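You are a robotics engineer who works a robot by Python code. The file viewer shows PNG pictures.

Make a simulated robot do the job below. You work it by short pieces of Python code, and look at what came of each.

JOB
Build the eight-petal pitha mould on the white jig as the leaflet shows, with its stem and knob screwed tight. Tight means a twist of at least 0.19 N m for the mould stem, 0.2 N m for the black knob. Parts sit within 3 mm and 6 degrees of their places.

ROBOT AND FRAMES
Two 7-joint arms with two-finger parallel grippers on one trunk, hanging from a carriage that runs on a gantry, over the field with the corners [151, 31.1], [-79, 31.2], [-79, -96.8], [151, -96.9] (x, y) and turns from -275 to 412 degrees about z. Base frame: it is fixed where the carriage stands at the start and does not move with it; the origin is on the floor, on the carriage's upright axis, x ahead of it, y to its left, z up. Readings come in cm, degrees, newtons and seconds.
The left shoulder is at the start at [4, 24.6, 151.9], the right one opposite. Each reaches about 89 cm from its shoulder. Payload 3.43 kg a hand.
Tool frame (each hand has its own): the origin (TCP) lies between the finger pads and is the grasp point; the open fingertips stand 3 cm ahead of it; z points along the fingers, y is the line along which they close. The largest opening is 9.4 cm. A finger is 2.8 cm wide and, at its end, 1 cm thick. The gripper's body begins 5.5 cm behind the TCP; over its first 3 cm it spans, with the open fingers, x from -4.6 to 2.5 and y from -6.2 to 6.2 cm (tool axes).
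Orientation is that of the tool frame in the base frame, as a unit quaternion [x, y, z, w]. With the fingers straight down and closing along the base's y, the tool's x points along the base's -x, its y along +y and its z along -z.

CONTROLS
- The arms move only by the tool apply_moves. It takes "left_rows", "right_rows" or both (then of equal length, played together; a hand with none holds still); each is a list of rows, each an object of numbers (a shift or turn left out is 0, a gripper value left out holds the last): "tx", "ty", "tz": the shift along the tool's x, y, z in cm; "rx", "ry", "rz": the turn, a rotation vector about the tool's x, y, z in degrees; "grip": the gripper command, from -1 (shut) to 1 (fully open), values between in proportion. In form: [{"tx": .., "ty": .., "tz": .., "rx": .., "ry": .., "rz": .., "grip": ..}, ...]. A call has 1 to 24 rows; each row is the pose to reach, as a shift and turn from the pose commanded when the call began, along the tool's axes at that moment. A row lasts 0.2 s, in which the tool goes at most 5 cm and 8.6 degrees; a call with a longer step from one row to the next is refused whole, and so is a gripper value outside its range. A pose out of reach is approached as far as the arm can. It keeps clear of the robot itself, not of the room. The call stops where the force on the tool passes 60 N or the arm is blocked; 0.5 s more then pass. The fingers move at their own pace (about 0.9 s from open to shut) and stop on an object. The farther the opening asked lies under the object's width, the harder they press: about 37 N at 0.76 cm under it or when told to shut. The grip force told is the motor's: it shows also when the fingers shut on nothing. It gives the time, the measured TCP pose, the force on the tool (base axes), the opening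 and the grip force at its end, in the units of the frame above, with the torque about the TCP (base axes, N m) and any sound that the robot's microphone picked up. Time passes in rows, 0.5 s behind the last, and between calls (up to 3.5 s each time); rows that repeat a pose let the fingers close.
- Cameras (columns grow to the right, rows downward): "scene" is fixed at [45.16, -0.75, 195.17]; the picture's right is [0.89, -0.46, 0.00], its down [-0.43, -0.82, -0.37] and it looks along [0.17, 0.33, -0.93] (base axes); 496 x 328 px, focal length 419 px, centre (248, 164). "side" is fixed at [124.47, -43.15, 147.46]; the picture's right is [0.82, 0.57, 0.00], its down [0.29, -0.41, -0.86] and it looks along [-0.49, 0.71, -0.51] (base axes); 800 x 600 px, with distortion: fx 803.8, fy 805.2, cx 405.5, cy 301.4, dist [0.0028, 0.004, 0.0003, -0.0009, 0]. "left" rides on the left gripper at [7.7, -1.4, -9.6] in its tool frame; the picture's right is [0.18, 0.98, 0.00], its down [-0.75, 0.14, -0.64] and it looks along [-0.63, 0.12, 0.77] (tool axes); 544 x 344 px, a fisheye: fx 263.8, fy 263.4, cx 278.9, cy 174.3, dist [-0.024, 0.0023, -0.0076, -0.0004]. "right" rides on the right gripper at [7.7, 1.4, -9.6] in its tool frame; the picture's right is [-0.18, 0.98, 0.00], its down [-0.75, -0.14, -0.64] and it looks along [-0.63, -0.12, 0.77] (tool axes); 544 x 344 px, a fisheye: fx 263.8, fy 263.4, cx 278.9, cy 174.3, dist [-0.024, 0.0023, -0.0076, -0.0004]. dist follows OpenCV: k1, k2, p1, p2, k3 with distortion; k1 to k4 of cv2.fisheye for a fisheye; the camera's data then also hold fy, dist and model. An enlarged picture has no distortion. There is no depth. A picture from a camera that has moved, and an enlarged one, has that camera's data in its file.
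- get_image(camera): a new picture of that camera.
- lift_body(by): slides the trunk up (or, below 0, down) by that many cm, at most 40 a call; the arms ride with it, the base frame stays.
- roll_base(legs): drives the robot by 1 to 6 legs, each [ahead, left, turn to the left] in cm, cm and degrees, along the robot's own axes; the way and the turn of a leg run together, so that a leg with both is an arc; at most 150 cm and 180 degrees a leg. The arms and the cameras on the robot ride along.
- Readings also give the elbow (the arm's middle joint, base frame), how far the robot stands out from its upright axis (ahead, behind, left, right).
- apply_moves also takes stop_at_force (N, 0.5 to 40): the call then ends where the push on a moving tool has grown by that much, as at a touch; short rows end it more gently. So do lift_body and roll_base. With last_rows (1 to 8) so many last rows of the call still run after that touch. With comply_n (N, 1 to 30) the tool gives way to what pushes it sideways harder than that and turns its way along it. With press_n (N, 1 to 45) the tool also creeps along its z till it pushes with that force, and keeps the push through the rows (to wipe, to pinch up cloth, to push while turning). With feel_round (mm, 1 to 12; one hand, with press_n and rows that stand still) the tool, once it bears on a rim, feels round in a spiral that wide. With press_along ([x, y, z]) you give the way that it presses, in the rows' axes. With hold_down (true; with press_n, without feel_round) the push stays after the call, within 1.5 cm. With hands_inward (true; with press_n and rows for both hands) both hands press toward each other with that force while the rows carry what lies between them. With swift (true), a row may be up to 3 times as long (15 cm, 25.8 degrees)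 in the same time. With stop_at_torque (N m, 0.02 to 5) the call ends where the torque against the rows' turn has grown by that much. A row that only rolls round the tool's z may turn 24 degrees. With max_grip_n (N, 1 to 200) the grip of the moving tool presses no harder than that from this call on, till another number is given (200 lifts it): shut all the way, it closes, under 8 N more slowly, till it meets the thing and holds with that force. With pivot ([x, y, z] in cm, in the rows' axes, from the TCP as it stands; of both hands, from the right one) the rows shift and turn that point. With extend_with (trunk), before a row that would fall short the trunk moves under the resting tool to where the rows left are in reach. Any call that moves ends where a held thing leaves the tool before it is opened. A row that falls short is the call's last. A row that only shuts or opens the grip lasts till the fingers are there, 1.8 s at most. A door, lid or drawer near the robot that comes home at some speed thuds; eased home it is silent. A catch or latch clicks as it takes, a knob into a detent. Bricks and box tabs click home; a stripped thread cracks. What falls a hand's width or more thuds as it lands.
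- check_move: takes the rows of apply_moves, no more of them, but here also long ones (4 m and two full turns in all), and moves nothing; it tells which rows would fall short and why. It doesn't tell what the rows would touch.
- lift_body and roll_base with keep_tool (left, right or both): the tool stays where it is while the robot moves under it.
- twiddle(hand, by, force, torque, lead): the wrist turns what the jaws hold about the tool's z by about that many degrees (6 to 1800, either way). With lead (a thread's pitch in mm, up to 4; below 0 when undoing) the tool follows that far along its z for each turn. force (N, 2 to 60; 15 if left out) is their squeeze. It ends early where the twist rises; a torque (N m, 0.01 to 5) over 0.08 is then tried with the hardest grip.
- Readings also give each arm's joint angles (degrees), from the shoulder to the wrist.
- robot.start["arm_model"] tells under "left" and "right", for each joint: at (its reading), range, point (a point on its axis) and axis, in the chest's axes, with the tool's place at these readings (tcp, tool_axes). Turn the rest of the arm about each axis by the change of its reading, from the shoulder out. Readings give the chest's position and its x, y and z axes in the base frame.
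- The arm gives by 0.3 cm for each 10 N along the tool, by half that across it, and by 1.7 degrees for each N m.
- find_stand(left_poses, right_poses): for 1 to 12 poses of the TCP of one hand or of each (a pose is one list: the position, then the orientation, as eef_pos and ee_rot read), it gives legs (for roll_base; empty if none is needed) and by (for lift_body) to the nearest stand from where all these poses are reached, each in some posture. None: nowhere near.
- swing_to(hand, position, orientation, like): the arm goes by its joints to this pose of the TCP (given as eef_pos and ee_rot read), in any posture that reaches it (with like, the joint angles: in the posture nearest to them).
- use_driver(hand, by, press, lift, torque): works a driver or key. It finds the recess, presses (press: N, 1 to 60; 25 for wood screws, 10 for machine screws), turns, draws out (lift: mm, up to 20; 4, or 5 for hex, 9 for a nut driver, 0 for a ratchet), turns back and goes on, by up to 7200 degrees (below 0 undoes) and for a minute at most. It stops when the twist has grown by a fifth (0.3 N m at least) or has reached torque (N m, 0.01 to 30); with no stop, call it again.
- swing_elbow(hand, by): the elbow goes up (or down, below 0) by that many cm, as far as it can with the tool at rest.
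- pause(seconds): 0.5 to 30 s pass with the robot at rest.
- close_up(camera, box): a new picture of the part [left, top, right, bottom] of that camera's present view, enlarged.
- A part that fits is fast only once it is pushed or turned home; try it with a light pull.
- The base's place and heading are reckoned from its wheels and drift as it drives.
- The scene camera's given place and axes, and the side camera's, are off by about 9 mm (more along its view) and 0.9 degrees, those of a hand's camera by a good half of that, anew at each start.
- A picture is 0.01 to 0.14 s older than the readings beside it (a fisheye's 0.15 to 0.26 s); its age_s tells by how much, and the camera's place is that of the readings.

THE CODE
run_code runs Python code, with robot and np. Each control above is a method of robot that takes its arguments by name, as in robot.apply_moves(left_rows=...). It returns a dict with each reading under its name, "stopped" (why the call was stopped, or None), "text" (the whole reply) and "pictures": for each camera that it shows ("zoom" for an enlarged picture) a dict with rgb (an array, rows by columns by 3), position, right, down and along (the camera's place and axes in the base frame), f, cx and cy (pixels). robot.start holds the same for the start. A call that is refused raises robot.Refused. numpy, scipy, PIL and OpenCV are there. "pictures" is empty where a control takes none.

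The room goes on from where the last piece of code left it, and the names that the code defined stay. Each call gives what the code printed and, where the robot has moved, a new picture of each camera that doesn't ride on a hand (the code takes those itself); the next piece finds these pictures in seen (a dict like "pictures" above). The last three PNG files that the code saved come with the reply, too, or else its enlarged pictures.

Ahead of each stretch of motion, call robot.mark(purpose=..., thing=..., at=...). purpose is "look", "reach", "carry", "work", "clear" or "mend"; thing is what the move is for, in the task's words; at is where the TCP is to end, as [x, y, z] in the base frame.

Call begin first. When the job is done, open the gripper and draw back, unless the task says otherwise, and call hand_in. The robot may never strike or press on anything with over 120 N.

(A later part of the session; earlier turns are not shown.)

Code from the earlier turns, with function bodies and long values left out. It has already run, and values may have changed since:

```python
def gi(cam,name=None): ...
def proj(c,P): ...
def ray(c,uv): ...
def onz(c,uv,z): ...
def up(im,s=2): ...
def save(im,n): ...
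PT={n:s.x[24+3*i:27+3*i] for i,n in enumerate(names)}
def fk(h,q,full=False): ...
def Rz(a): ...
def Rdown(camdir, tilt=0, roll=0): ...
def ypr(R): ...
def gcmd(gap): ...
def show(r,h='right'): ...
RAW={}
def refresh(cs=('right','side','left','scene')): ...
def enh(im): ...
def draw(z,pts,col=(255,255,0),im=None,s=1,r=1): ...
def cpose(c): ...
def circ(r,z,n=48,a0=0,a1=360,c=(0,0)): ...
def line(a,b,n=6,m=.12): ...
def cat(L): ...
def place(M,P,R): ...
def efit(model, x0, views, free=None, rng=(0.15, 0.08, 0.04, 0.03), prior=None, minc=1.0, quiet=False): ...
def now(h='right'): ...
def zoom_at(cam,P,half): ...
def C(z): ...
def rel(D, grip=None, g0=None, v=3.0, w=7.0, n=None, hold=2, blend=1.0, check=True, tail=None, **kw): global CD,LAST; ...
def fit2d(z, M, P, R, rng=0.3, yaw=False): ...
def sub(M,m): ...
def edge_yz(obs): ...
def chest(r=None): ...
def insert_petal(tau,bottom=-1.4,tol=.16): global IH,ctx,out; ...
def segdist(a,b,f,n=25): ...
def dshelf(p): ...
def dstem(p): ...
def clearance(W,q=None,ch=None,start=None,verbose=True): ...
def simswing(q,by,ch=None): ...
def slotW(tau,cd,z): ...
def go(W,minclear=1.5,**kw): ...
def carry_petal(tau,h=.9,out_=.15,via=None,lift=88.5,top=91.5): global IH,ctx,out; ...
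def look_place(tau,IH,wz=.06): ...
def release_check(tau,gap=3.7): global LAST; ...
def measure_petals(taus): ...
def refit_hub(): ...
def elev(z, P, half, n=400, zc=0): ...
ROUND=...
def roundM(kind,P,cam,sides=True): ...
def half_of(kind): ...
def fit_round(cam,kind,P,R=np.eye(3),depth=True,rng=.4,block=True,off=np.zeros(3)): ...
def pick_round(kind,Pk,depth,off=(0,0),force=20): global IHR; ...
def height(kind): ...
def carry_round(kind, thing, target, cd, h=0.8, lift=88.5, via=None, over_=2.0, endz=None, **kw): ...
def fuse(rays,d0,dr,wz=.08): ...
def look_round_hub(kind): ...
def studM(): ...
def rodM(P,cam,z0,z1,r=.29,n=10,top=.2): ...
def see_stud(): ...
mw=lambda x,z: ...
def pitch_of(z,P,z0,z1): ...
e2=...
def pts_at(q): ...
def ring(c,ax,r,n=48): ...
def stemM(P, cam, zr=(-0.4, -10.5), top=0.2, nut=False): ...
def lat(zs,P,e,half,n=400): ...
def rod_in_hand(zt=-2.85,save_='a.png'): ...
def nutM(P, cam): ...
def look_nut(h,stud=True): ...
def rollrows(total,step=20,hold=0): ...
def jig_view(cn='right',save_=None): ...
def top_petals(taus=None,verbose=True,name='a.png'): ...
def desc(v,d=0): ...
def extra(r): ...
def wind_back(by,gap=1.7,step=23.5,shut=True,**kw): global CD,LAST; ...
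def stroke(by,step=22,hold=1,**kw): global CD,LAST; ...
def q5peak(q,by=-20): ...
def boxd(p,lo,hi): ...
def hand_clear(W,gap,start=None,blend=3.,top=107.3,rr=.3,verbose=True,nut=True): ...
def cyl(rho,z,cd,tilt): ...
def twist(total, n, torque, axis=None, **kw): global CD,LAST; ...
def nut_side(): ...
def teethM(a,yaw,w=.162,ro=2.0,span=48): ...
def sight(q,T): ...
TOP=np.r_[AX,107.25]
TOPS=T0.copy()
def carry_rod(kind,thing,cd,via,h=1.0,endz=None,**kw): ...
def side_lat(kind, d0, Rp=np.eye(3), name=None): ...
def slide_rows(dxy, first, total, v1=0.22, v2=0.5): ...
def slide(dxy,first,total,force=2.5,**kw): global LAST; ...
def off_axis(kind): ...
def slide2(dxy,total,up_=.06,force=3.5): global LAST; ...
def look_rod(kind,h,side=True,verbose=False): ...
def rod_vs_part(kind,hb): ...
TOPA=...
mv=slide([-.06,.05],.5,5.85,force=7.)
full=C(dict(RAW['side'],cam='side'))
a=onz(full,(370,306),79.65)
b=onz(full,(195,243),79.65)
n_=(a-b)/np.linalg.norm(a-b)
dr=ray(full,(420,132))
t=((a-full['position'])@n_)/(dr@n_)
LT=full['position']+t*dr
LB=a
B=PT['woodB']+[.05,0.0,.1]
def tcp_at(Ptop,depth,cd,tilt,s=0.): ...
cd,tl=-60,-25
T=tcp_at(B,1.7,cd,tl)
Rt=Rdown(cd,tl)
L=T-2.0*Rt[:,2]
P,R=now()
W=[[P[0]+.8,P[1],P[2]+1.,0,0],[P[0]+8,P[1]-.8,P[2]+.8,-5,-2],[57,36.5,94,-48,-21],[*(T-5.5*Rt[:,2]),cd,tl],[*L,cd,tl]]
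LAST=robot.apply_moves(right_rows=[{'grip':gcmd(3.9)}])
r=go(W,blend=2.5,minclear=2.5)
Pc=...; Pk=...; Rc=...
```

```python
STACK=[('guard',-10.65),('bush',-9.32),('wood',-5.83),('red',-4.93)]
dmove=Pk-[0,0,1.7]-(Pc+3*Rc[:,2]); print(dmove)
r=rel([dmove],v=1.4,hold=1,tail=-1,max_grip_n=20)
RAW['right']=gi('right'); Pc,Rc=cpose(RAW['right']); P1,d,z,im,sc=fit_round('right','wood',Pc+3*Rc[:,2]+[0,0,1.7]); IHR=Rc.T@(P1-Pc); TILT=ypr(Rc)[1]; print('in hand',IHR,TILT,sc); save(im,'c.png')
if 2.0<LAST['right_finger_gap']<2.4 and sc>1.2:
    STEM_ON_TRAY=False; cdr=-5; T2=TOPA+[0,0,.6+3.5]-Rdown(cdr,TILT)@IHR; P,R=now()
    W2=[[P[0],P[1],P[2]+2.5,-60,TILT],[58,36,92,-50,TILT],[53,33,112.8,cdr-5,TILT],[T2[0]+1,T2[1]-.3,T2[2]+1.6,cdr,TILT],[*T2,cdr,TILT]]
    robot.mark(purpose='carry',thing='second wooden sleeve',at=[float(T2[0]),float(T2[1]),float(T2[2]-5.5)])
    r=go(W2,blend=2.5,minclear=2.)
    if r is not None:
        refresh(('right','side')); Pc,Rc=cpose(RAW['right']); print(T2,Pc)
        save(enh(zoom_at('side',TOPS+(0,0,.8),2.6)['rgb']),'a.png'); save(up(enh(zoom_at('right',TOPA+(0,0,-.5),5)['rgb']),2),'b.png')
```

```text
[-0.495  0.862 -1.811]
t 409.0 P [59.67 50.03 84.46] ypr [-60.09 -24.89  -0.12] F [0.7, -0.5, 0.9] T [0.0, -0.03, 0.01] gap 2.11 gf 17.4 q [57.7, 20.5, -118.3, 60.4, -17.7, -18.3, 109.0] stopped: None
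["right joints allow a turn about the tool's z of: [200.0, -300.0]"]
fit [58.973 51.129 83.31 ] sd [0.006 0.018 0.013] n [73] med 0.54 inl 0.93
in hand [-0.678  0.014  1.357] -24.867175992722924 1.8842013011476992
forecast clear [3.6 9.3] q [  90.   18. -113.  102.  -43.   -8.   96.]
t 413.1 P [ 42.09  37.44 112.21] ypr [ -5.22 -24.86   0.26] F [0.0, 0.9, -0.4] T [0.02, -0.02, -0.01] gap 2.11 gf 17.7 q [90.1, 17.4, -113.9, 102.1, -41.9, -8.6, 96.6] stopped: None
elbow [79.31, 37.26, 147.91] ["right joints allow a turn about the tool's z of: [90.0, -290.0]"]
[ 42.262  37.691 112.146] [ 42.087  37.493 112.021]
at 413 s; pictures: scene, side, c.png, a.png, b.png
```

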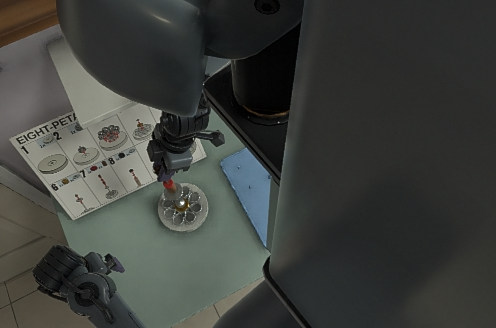

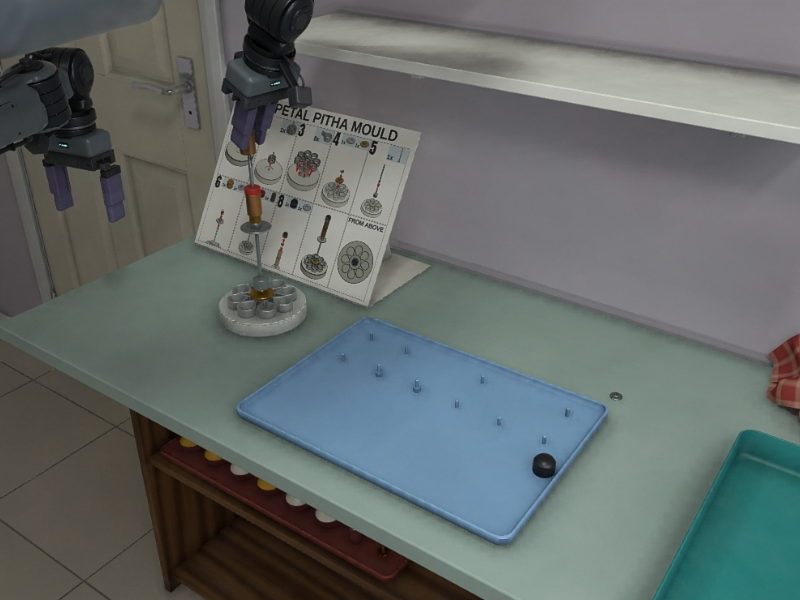

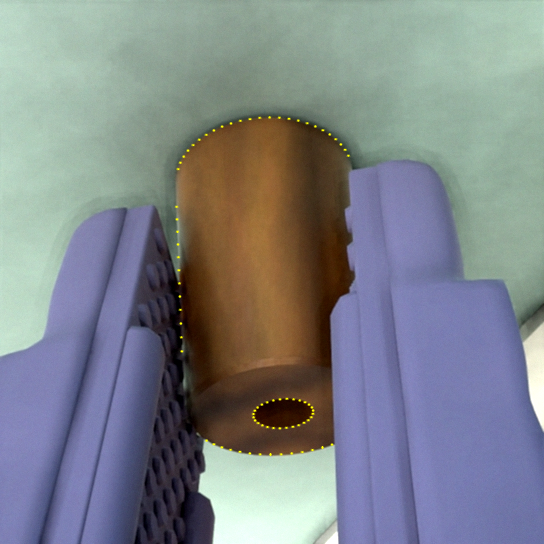

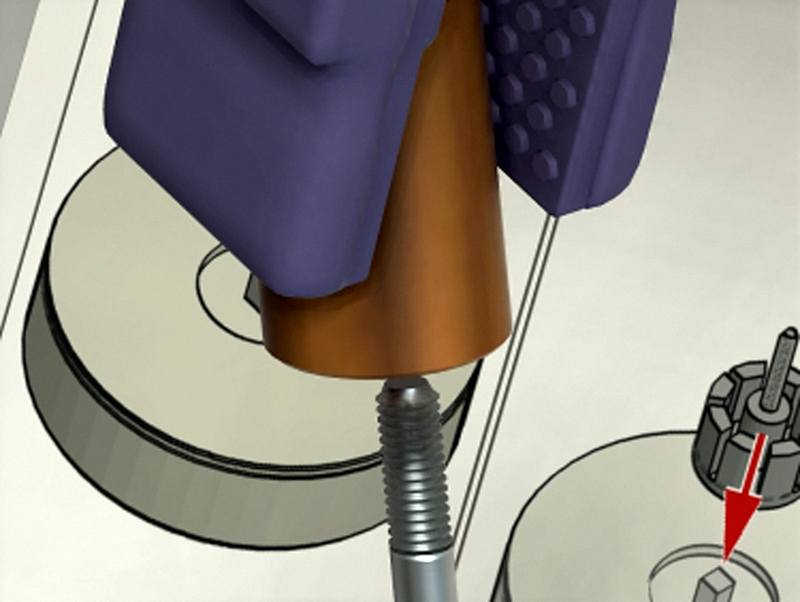

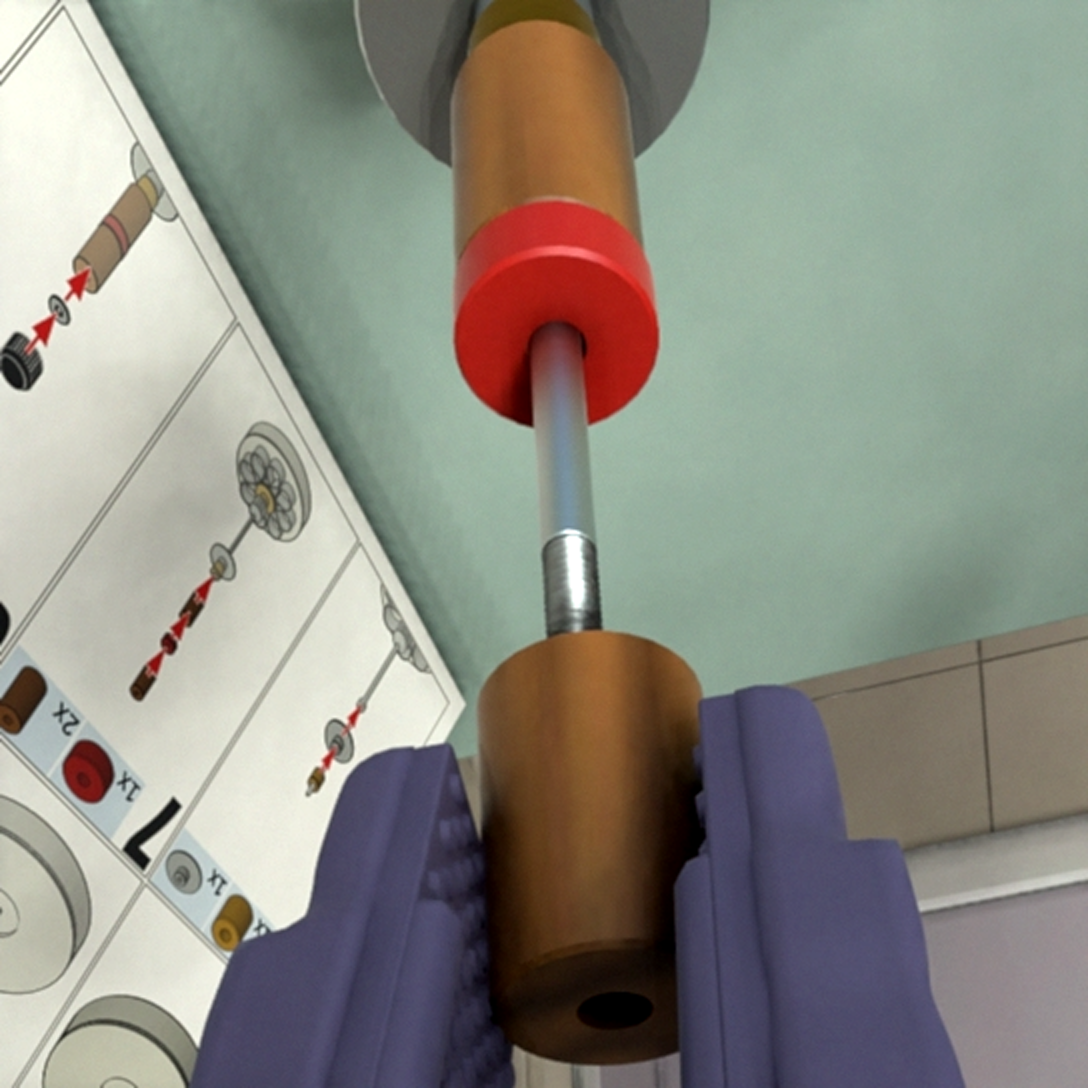

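```python
def look_tilted(kind,h):
    refresh(('right','side')); Pc,Rc=cpose(RAW['right']); g=LAST['right_finger_gap']; hk=height(kind); Rp=Rc@Rdown(ypr(Rc)[0],TILT).T; rk=ROUND[kind][-1][0]
    P,dr,z,im,sc=fit_round('right',kind,Pc+Rc@IHR,Rp,depth=False,rng=.2); Bt=P+Rp@[0,0,-hk]
    T=Bt-[0,0,h]; zr=zoom_at('right',T-[0,0,1.2],3.); cm=C(zr)['position']; M=rodM(T,cm,min(-1.7,h-1.),-4.6,r=.3,n=24,top=0)
    ey=np.cross([0,0,1],(cm-T)*[1,1,0]); ey/=np.linalg.norm(ey); T1=fit2d(zr,M,T,np.eye(3),.5)[0]; s0=ey@(T1-T)
    x=efit(lambda x,z_:place(M,T+x[0]*ey,np.eye(3)),[s0],[zr],rng=(.06,.04,.03),quiet=True); ly=-x[0]
    im=draw(e2(zr),place(M,T+x[0]*ey,np.eye(3))[0],r=.7); im=draw(zr,place(roundM(kind,P,cm),P,Rp)[0],im=im,r=.7,col=(0,255,255))
    B0=TOPS+ly*ey+[0,0,h]; zs=zoom_at('side',B0+[0,0,.3],2.2); cs=C(zs)['position']; a=np.degrees(np.arctan2(*(cs-B0)[1::-1]))
    Ms=cat([circ(rk,.04,30,a-80,a+80)]+[line(Rz(a+s_*89.5)@[rk,0,.1],Rz(a+s_*89.5)@[rk,0,.6 if s_<0 else 1.2],10) for s_ in(1,-1)])
    B1,dd,_,scs=fit2d(zs,Ms,B0,np.eye(3),.35); e=np.cross(dd,[0,0,1]); e/=np.linalg.norm(e)
    s_=np.linalg.solve([e[:2],ey[:2]],[e@(B1-TOPS),ly]); t=(s_-(B1-TOPS)[:2])@dd[:2]/(dd[:2]@dd[:2]); hh=(B1+t*dd-TOPS)[2]
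    im2=draw(zs,rodM(TOPS,cs,-.2,-2.2,r=.3)[0]+TOPS,im=draw(e2(zs),Ms[0]+B1,r=.7),r=.7,col=(255,0,0))
    print('side lateral',round(e@(B1-TOPS),3),round(scs,2),'hand lateral',round(ly,3),'=> hole from rod top',s_,'h',round(hh,2),'in hand',Rc.T@(P-Pc))
    save(np.hstack([im,im2[29:573,128:672]]),'a.png'); return np.r_[s_,hh]
d=look_tilted('wood',.4)
```

```text
side lateral -0.137 3.17 hand lateral -0.109 => hole from rod top [-0.108 -0.087] h 0.38 in hand [-0.68   0.015  1.356]
at 413 s; pictures: a.png
```

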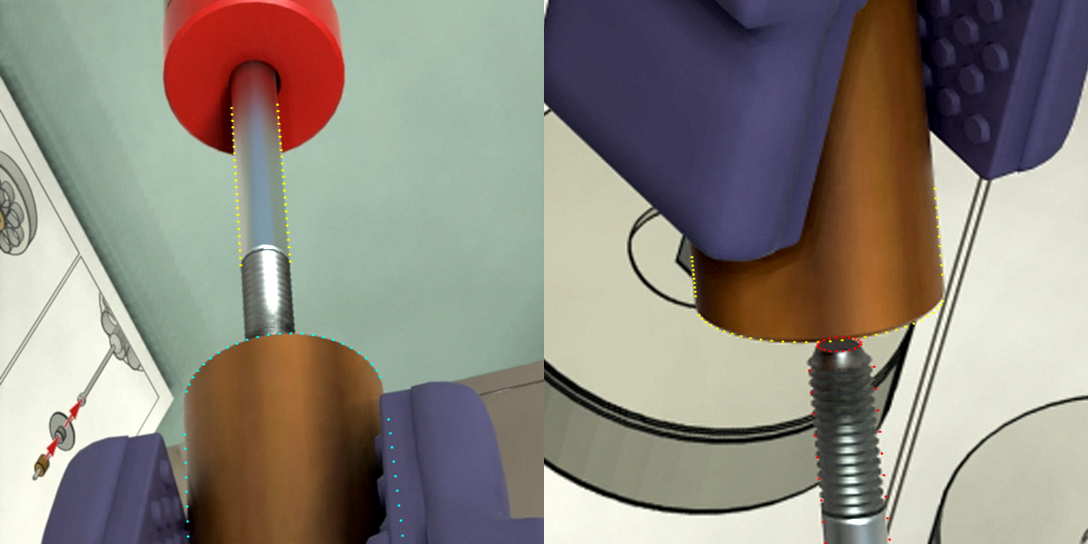

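```python
mv=slide([.09,.075],.7,5.2,force=8.)
refresh(('right','side')); Pc,Rc=cpose(RAW['right'])
save(enh(zoom_at('side',TOPS-(0,0,3),4)['rgb']),'b.png')
if mv[2]>-4.6: d=look_tilted('wood',.38+mv[2])
```

```text
t 416.3 P [ 42.16  37.56 106.92] ypr [ -5.11 -24.64   0.29] F [-0.1, 0.9, -0.1] T [0.0, -0.01, -0.02] gap 2.11 gf 17.7 q [84.2, 16.1, -116.2, 96.8, -37.9, -10.6, 91.4] stopped: None
moved [ 0.152  0.139 -5.214] [78.83, 36.98, 144.39] [54.67, -5.06, 149.27]
at 416 s; pictures: scene, side, b.png
```

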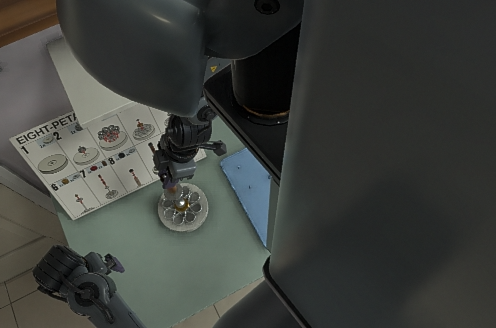

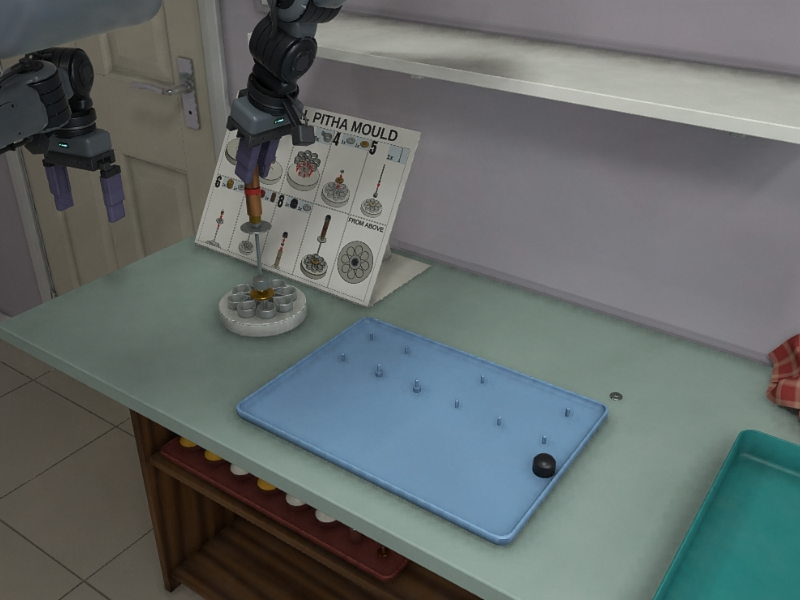

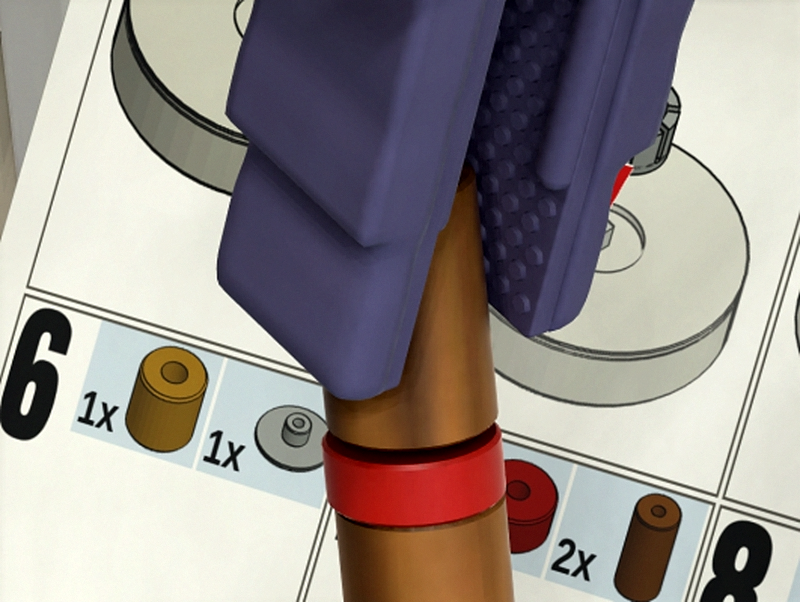

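```python
P,R=now(); y=ypr(R); B=PT['washB']+[.05,0.0,.1]; STEM_ON_TRAY=False; cp,cR=chest()
for mid in([66,30,97,-45,-12],[72,32,94,-50,-5]):
  Wa=[[P[0]+1.5,P[1]-.1,P[2]+1.5,-5,-25],[P[0]+8,P[1]-1.5,P[2]+1,-10,-24],mid]
  qa=clearance(Wa); qs,dz,why=q5peak(qa,-25); print(qs.round(0),dz,why)
  for dn_ in(0,2,4):
    for cdp in(-30,-60):
        ch=(cp-[0,0,dn_],cR); W=[[B[0]-3,44.5,87.5,cdp,0],[B[0],B[1],84.0,cdp,0],[B[0],B[1],82.9,cdp,0]]
        print(dn_,cdp,end=' | '); q1=clearance(W,q=qs,ch=ch,start=np.r_[np.array(mid)-[0,0,dn_,0,0],0]); p_=fk('right',q1,True)[0]; print('     err',(cR@p_+ch[0]-[B[0],B[1],82.9]).round(2),end=' ')
        W2=[[B[0],B[1],86,cdp],[90,34,89,cdp],[58,32.5,111.5,-5],[42,37.5,112.3,0],[*TOPA[:2],110.7,0]]
        q2=clearance(W2,q=q1,ch=ch,start=np.r_[B[:2],83,cdp,0,0])
```

```text
shelf clear by 5.0 body at [ 44.  37. 108.]; stem clear by 4.4 flange at [ 42.  38. 107.]; end q [  74.   41. -127.  115.  -37.  -35.  115.] elbow [ 93.  32. 140.]
[-13.   4.   1. 111. -77. -78.  42.] -24.4 ok
0 -30 | shelf clear by 4.9 j5 at [95. 46. 86.]; stem clear by 22.5 body at [66. 30. 97.]; end q [ 35.  27.  -2.  12. -34. -45. -39.] elbow [ 90.  26. 126.]
     err [-0.   -0.    0.03] shelf clear by 3.3 body at [ 41.  38. 111.]; stem clear by 7.7 flange at [ 41.  38. 111.]; end q [ 79.   0. -97.  77. -81.  -9.  88.] elbow [ 69.  35. 142.]
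0 -60 | shelf clear by 5.7 j5 at [96. 48. 85.]; stem clear by 22.5 body at [66. 30. 97.]; end q [ 33.  27.   1.  16. -33. -47. -11.] elbow [ 90.  25. 126.]
     err [-0.   -0.    0.03] shelf clear by 3.3 body at [ 41.  38. 111.]; stem clear by 7.7 flange at [ 41.  38. 111.]; end q [  16.  -17.  -27.   89.  -18. -112.  -31.] elbow [ 65.  13. 119.]
2 -30 | shelf clear by 5.2 j5 at [95. 46. 86.]; stem clear by 22.5 body at [66. 30. 95.]; end q [ 29.  30.  -3.  26. -44. -49. -27.] elbow [ 91.  23. 123.]
     err [-0.   -0.    0.03] shelf clear by 3.3 body at [ 41.  38. 111.]; stem clear by 7.7 flange at [ 41.  38. 111.]; end q [ 82.   0. -97.  79. -81.  -6.  90.] elbow [ 69.  36. 142.]
2 -60 | shelf clear by 6.1 j5 at [96. 47. 86.]; stem clear by 22.5 body at [66. 30. 95.]; end q [ 27.  29.   3.  28. -41. -52.  -1.] elbow [ 91.  23. 122.]
     err [-0.   -0.    0.03] shelf clear by 3.3 body at [ 41.  38. 111.]; stem clear by 7.7 flange at [ 41.  38. 111.]; end q [  18.  -16.  -30.   91.   -9. -115.  -37.] elbow [ 65.  14. 118.]
4 -30 | shelf clear by 6.9 j5 at [96. 48. 85.]; stem clear by 22.5 body at [66. 30. 93.]; end q [ 23.  28.   8.  37. -45. -58. -29.] elbow [ 91.  21. 119.]
     err [-0.   -0.    0.03] shelf clear by 3.3 body at [ 41.  38. 111.]; stem clear by 7.7 flange at [ 41.  38. 111.]; end q [  20.  -15.  -32.   93.   -3. -115.  -41.] elbow [ 65.  15. 116.]
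4 -60 | shelf clear by 6.7 j5 at [96. 48. 85.]; stem clear by 22.5 body at [66. 30. 93.]; end q [ 24.  28.   7.  37. -46. -58.   2.] elbow [ 92.  21. 119.]
     err [-0.   -0.    0.03] shelf clear by 3.3 body at [ 41.  38. 111.]; stem clear by 7.7 flange at [ 41.  38. 111.]; end q [  20.  -15.  -32.   93.   -3. -115.  -41.] elbow [ 65.  15. 116.]
shelf clear by 5.0 body at [ 44.  37. 108.]; stem clear by 4.4 flange at [ 42.  38. 107.]; end q [  74.   44. -128.  108.  -39.  -28.  114.] elbow [ 95.  32. 140.]
[ -4.  23. -11. 102. -84. -67.  68.] -22.5 limit j5
0 -30 | shelf clear by 3.0 j5 at [94. 45. 87.]; stem clear by 26.2 body at [72. 32. 94.]; end q [ 38.  27.  -5.   7. -34. -42. -39.] elbow [ 89.  27. 127.]
     err [-0.01 -0.01  0.03] shelf clear by 2.1 j5 at [96. 48. 86.]; stem clear by 7.7 flange at [ 41.  38. 111.]; end q [ 79.   0. -97.  77. -81.  -9.  88.] elbow [ 69.  35. 142.]
0 -60 | shelf clear by 3.8 j5 at [95. 45. 87.]; stem clear by 26.2 body at [72. 32. 94.]; end q [ 37.  27.  -4.   8. -34. -42.  -9.] elbow [ 89.  27. 127.]
     err [-0.01 -0.01  0.03] shelf clear by 2.9 j5 at [96. 48. 86.]; stem clear by 7.7 flange at [ 41.  38. 111.]; end q [ 79.   0. -97.  77. -81.  -9.  88.] elbow [ 69.  35. 142.]
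2 -30 | shelf clear by 3.0 j5 at [94. 45. 87.]; stem clear by 26.2 body at [72. 32. 92.]; end q [ 35.  32. -19.  19. -48. -38. -17.] elbow [ 91.  25. 125.]
     err [-0.   -0.    0.03] shelf clear by 2.6 j5 at [96. 48. 86.]; stem clear by 7.7 flange at [ 41.  38. 111.]; end q [ 82.   0. -97.  79. -81.  -6.  90.] elbow [ 69.  36. 142.]
2 -60 | shelf clear by 3.8 j5 at [95. 45. 87.]; stem clear by 26.2 body at [72. 32. 92.]; end q [ 32.  31. -12.  22. -47. -42.  10.] elbow [ 91.  25. 124.]
     err [-0.   -0.    0.03] shelf clear by 3.2 j5 at [96. 48. 86.]; stem clear by 7.7 flange at [ 41.  38. 111.]; end q [ 82.   0. -97.  79. -81.  -6.  90.] elbow [ 69.  36. 142.]
4 -30 | shelf clear by 3.1 j5 at [94. 45. 87.]; stem clear by 26.2 body at [72. 32. 90.]; end q [ 31.  35. -17.  30. -54. -40.  -9.] elbow [ 93.  24. 122.]
     err [-0.   -0.    0.03] shelf clear by 2.7 j5 at [96. 48. 86.]; stem clear by 7.7 flange at [ 41.  38. 111.]; end q [ 85.   1. -98.  81. -81.  -3.  91.] elbow [ 69.  36. 142.]
4 -60 | shelf clear by 3.8 j5 at [94. 45. 87.]; stem clear by 26.2 body at [72. 32. 90.]; end q [ 29.  34. -11.  31. -53. -45.  17.] elbow [ 93.  23. 122.]
     err [-0.   -0.    0.03] shelf clear by 3.3 body at [ 41.  38. 111.]; stem clear by 7.7 flange at [ 41.  38. 111.]; end q [ 85.   1. -98.  81. -81.  -3.  91.] elbow [ 69.  36. 142.]
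at 416 s; pictures: none, as the robot has not moved
```

```python
Wa=[[P[0]+1.5,P[1]-.1,P[2]+1.5,-5,-25],[P[0]+8,P[1]-1.5,P[2]+1,-10,-24],[72,32,96,-50,-5]]
cl=hand_clear(Wa,3.8,blend=2.5,rr=1.15,top=105.8)
robot.mark(purpose='clear',thing='second wooden sleeve',at=[float(a) for a in Wa[1][:3]])
LAST=robot.apply_moves(right_rows=[{'grip':gcmd(3.8)}]); show(LAST); print(extra(LAST))
robot.mark(purpose='reach',thing='top washer',at=[float(B[0]),float(B[1]),82.95])
r=go(Wa,blend=2.5,minclear=2.5,hold=0)
if r is not None:
    LAST=robot.lift_body(by=-3); LAST=robot.swing_elbow(hand='right',by=-22); show(LAST); print(LAST['right_elbow'],LAST['chest position'])
    W=[[B[0]-3,44.5,87.3,-50,0],[B[0],B[1],83.9,-50,0]]
    q1=clearance(W); r=go(W,grip=gcmd(3.0),minclear=2.,blend=2.5)
    if r is not None:
        refresh(); Pk,d,z,im,sc=fit_round('right','wash',B); Pc,Rc=cpose(RAW['right']); print(Pk,Pc,sc); save(up(im,2),'a.png')
        Pq,dd,zs,im,sc=fit_round('side','wood',TOPS+[0,0,-4.93+3.5],depth=False,block=False,rng=.15); print(Pq-TOPS,sc); save(im,'c.png')
```

```text
fingerA (np.float64(0.71), [43.0, 38.0, 108.0, -5.0, -25.0]) lowest z 92.9
  fingerB (np.float64(0.77), [42.0, 38.0, 107.0, -5.0, -25.0]) lowest z 92.9
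  body (np.float64(5.89), [42.0, 38.0, 107.0, -5.0, -25.0]) lowest z 99
  back (np.float64(8.89), [42.0, 38.0, 107.0, -5.0, -25.0]) lowest z 99
  cam (np.float64(9.43), [42.0, 38.0, 107.0, -5.0, -25.0]) lowest z 99
  wrist (np.float64(14.39), [42.0, 38.0, 107.0, -5.0, -25.0]) lowest z 99
t 417.1 P [ 42.16  37.57 106.92] ypr [ -5.11 -24.64   0.29] F [0.6, 1.4, 0.4] T [-0.01, 0.0, 0.02] gap 3.81 gf 0.0 q [84.1, 16.1, -116.2, 96.8, -37.9, -10.6, 91.4] stopped: None
["right joints allow a turn about the tool's z of: [110.0, -280.0]"]
forecast clear [5.  4.4] q [  76.   45. -128.  111.  -41.  -28.  116.]
t 420.0 P [71.91 32.07 96.16] ypr [-49.85  -4.92  -0.01] F [-0.4, -0.3, -0.1] T [-0.02, 0.0, -0.03] gap 3.81 gf 0.1 q [74.4, 47.3, -124.7, 111.4, -43.8, -27.8, 116.2] stopped: None
elbow [96.6, 30.47, 140.38] ["right joints allow a turn about the tool's z of: [60.0, -290.0]"]
t 423.7 P [71.93 32.04 93.08] ypr [-49.85  -4.97   0.09] F [0.0, 0.0, 0.2] T [-0.03, -0.04, 0.05] gap 3.81 gf 0.1 q [5.9, 37.8, -29.2, 105.9, -83.0, -54.4, 87.4] stopped: None
[96.42, 12.65, 118.75] [54.68, -5.04, 145.96]
shelf clear by 1.9 j5 at [94. 45. 87.]; stem clear by 26.2 body at [72. 32. 93.]; end q [ 34.  38. -32.  31. -58. -31.  22.] elbow [ 94.  24. 124.]
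forecast clear [ 1.9 26.2] q [ 34.  38. -32.  31. -58. -31.  22.]
NOT MOVED
at 424 s; pictures: scene, side
```

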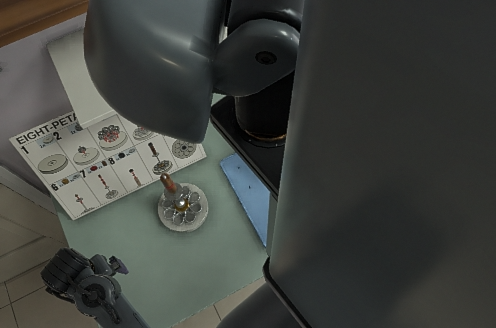

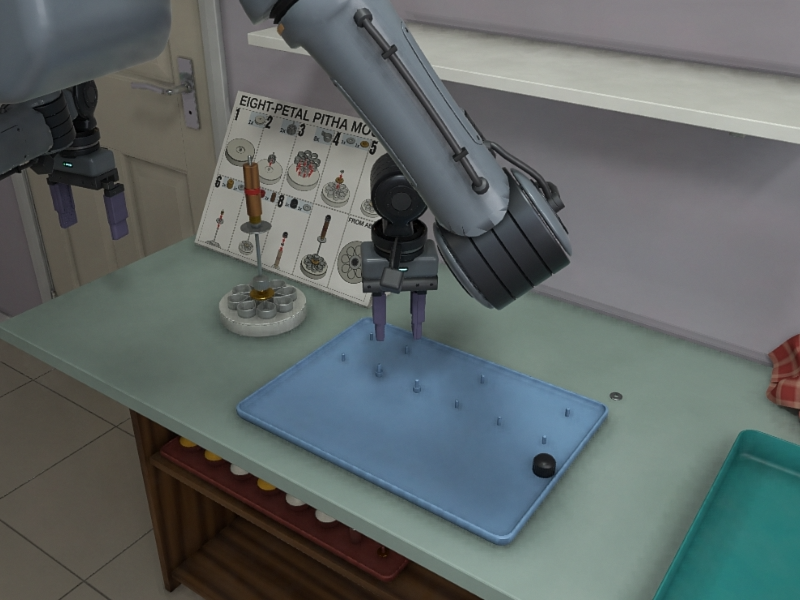

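```python
W=[[89,40,86.2,-55,0],[B[0]-1.2,B[1]-1.5,84.9,-60,0],[B[0],B[1],83.9,-60,0]]
q1=clearance(W); r=go(W,grip=gcmd(3.0),minclear=2.,blend=2.5)
if r is not None:
    refresh(); Pk,d,z,im,sc=fit_round('right','wash',B); Pc,Rc=cpose(RAW['right']); print(Pk,Pc,sc); save(up(im,2),'a.png')
    Pq,dd,zs,im,sc=fit_round('side','wood',TOPS+[0,0,-4.93+3.5],depth=False,block=False,rng=.15); print(Pq-TOPS,sc); save(im,'c.png')
```

```text
shelf clear by 3.1 j5 at [95. 48. 85.]; stem clear by 26.2 body at [72. 32. 93.]; end q [ 34.  37. -30.  29. -57. -32.  30.] elbow [ 94.  25. 124.]
forecast clear [ 3.1 26.2] q [ 34.  37. -30.  29. -57. -32.  30.]
t 426.5 P [97.25 50.03 83.89] ypr [-59.9   -0.21   0.14] F [-0.1, 0.3, 0.9] T [0.0, -0.01, 0.0] gap 3.0 gf 0.0 q [35.3, 38.0, -35.9, 29.7, -57.4, -27.8, 33.6] stopped: None
elbow [93.69, 25.0, 124.49] ["right joints allow a turn about the tool's z of: [360.0, -270.0]"]
fit [97.164 50.112 80.054] sd [0.009 0.025 0.044] n [64] med 1.41 inl 0.53
[97.164 50.112 80.054] [97.234 50.045 83.837] 2.0958127873022363
[-0.014  0.002 -1.399] 2.808955915443416
at 427 s; pictures: scene, side, a.png, c.png
```

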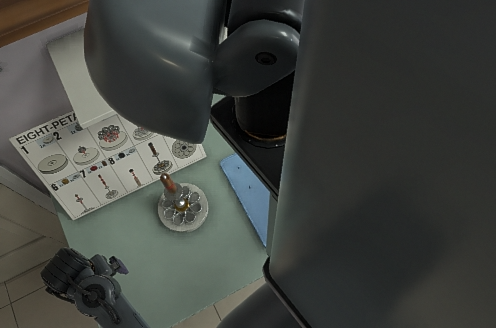

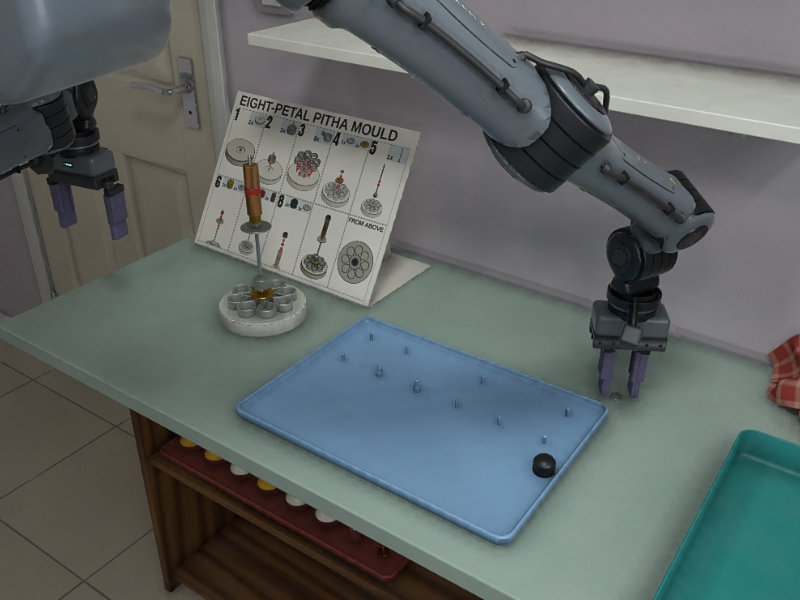

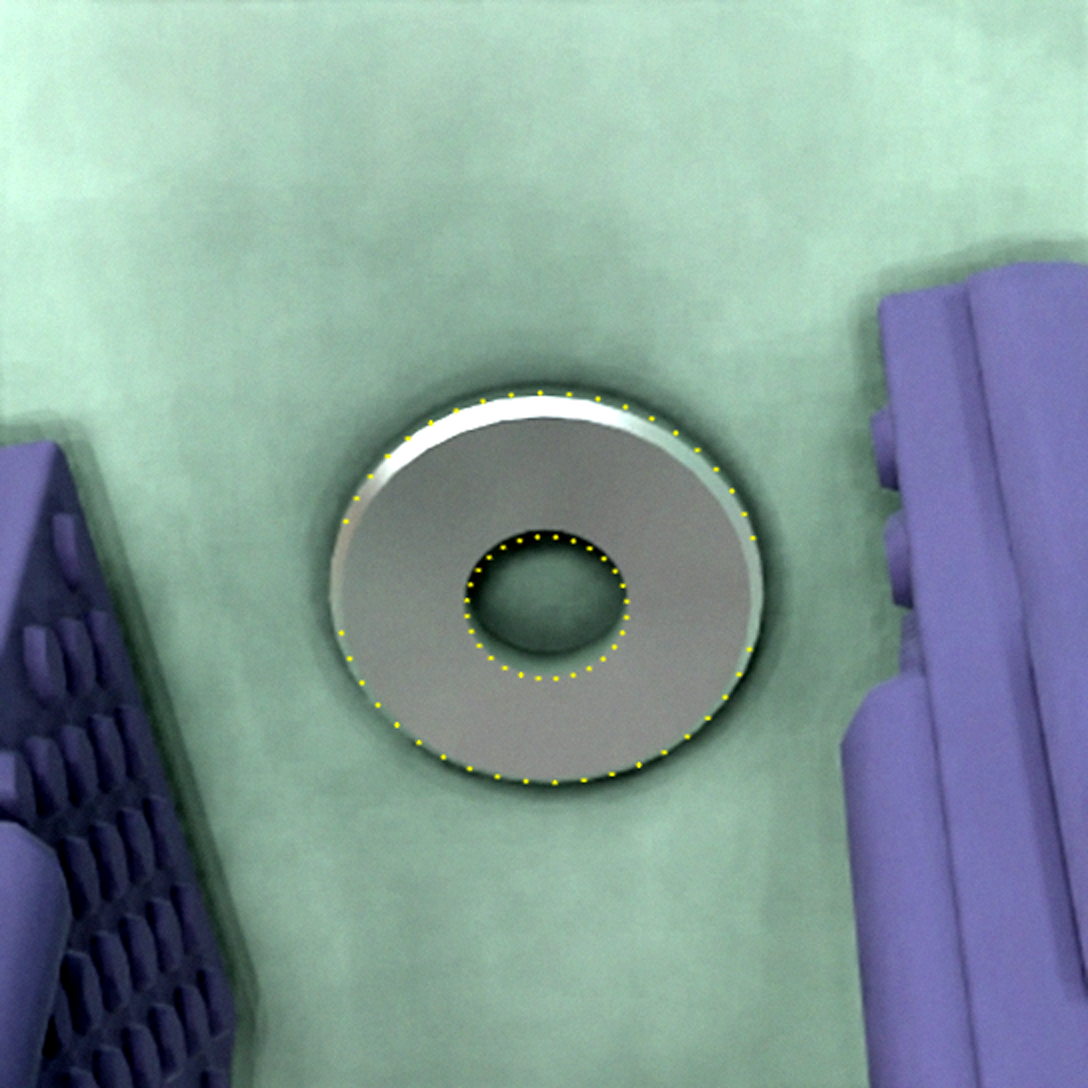

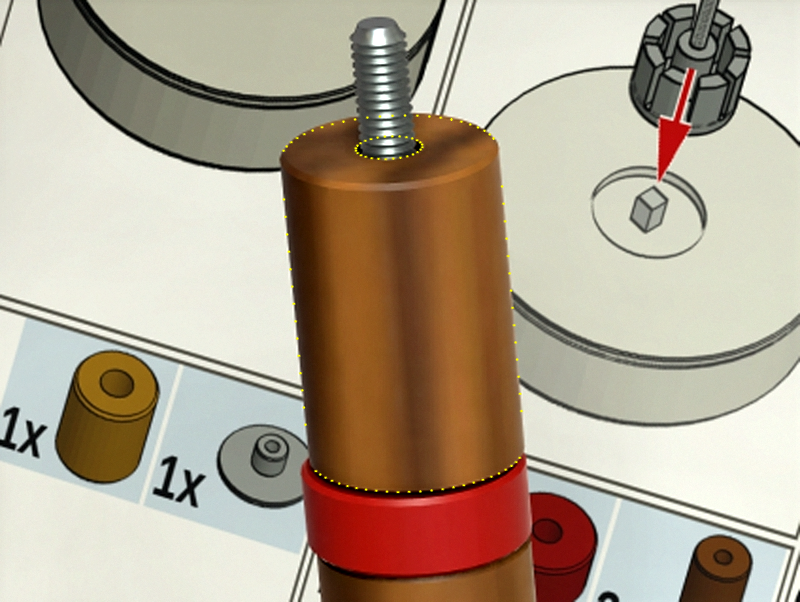

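```python
STACK=[('guard',-10.65),('bush',-9.32),('wood',-5.83),('red',-4.93),('wood',-1.41)]
dxy=Pk[:2]-(Pc+3*Rc[:,2])[:2]; print(dxy)
mv=slide(dxy*.8,1.3,1.45,force=2.5,v1=.17,v2=.15)
if LAST['stopped']:
    LAST=robot.apply_moves(right_rows=[{'grip':-1.}],max_grip_n=15); show(LAST)
    RAW['right']=gi('right'); Pc,Rc=cpose(RAW['right']); P1,d,z,im,sc=fit_round('right','wash',Pc+Rc@[0,0,2.8],depth=False); P1=onz(C(z),proj(C(z),P1)[0],(Pc+Rc@[0,0,2.8])[2]); IHR=Rc.T@(P1-Pc); print(IHR,sc); save(up(im,2),'a.png')
```

```text
[-0.068  0.053]
t 428.7 P [97.12 49.94 83.  ] ypr [-59.85  -0.21   0.14] F [0.4, -0.5, 0.6] T [-0.01, -0.04, 0.05] gap 3.0 gf 0.1 q [36.6, 36.3, -36.5, 25.4, -55.6, -26.9, 30.9] stopped: stopped in row 8 (right hand): the force on the tool changed by as much as was asked; the commanded pose now lies on the row's line, as far along as the tool got
moved [-0.068 -0.133 -0.886] [92.9, 25.16, 124.47] [54.67, -5.04, 145.92]
t 430.1 P [97.13 49.93 83.  ] ypr [-60.41  -0.21   0.14] F [0.5, 0.5, 0.2] T [-0.04, 0.0, 0.0] gap 1.61 gf 14.4 q [36.5, 36.3, -36.3, 25.4, -55.6, -27.0, 31.3] stopped: None
[-0.275  0.001  2.8  ] 1.9935477820466658
at 430 s; pictures: scene, side, a.png
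```

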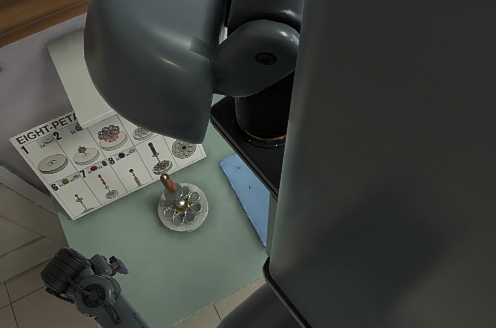

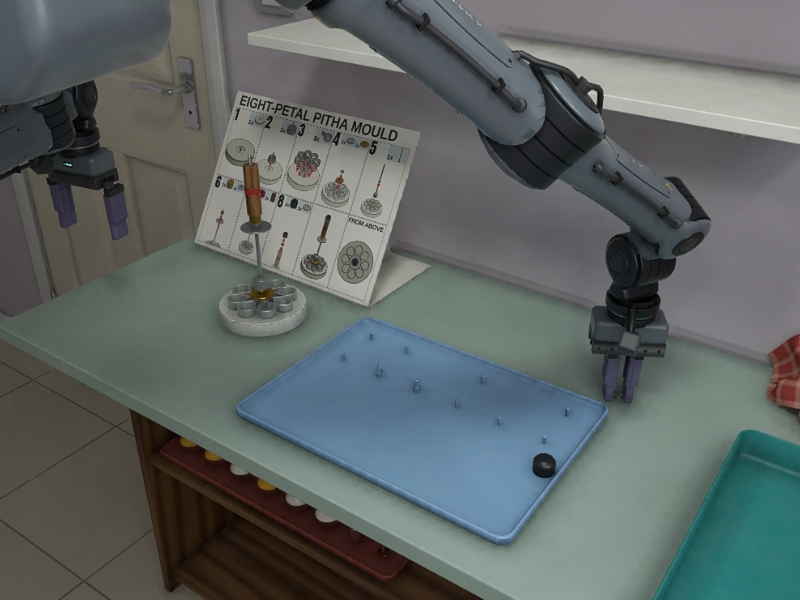

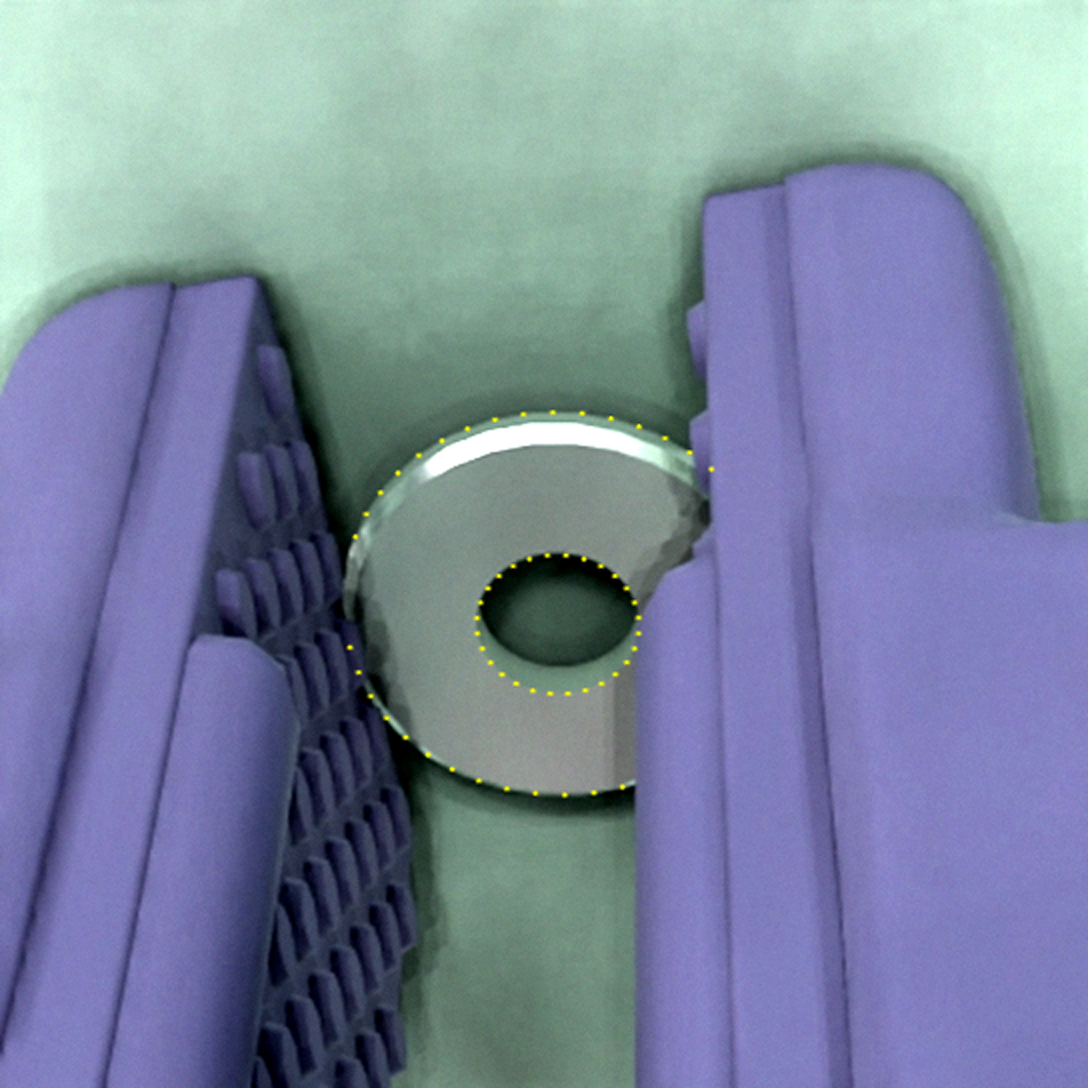

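```python
P,R=now(); STEM_ON_TRAY=False; TOPA=np.array([41.10,37.80,107.15])
via=[[P[0]-.3,P[1]-.6,85.7,-60],[90,35.5,87,-42],[58,32.5,111.3,-8]]
q2=clearance(via+[[42,37.5,112.3,-5],[*TOPA[:2],110.7,-5]])
if q2[2]<-60:
    r=carry_rod('wash','top washer',-5,via,h=.55,endz=108.8,minclear=1.5)
    TOPA=np.array([41.08,37.78,107.1])
    if r is not None:
        refresh(('right','side')); Pc,Rc=cpose(RAW['right']); print(Pc)
        save(enh(zoom_at('side',TOPS+(0,0,.2),2.2)['rgb']),'b.png'); save(up(enh(zoom_at('right',TOPA+(0,0,0),2.4)['rgb']),2),'c.png')
        d=look_rod('wash',.55,side=False,verbose=True)
```

```text
shelf clear by 1.9 j5 at [96. 47. 86.]; stem clear by 7.7 flange at [ 41.  38. 111.]; end q [ 84.   1. -98.  81. -81.  -5.  96.] elbow [ 69.  36. 142.]
to [ 41.374  37.777 110.71 ]
shelf clear by 1.9 j5 at [96. 47. 86.]; stem clear by 7.8 flange at [ 41.  38. 111.]; end q [ 84.   1. -98.  81. -81.  -5.  96.] elbow [ 69.  36. 142.]
sight 13.5
forecast clear [1.9 7.8] q [ 84.   1. -98.  81. -81.  -5.  96.]
t 435.0 P [ 41.28  37.48 110.8 ] ypr [-4.81  0.11  0.  ] F [0.5, 0.2, -0.3] T [0.0, -0.04, -0.01] gap 1.61 gf 15.1 q [94.1, -1.7, -111.8, 84.6, -68.6, 6.2, 102.2] stopped: None
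elbow [68.14, 35.81, 147.43] ["right joints allow a turn about the tool's z of: [70.0, -300.0]"]
[ 41.419  37.415 110.738]
fit [ 41.158  37.709 107.326] sd [0.01  0.005 0.033] n [85] med 0.34 inl 0.98
side lateral -0.223 (np.float64(-0.01), np.float64(-0.03)) hand [-0.006 -0.276  0.4  ] hand->side lateral -0.203 => hole from rod top [-0.006 -0.276] rod seen at [ 41.158  37.709 107.326] in hand [-0.276  0.001  2.8  ]
at 435 s; pictures: scene, side, b.png, c.png, a.png
```

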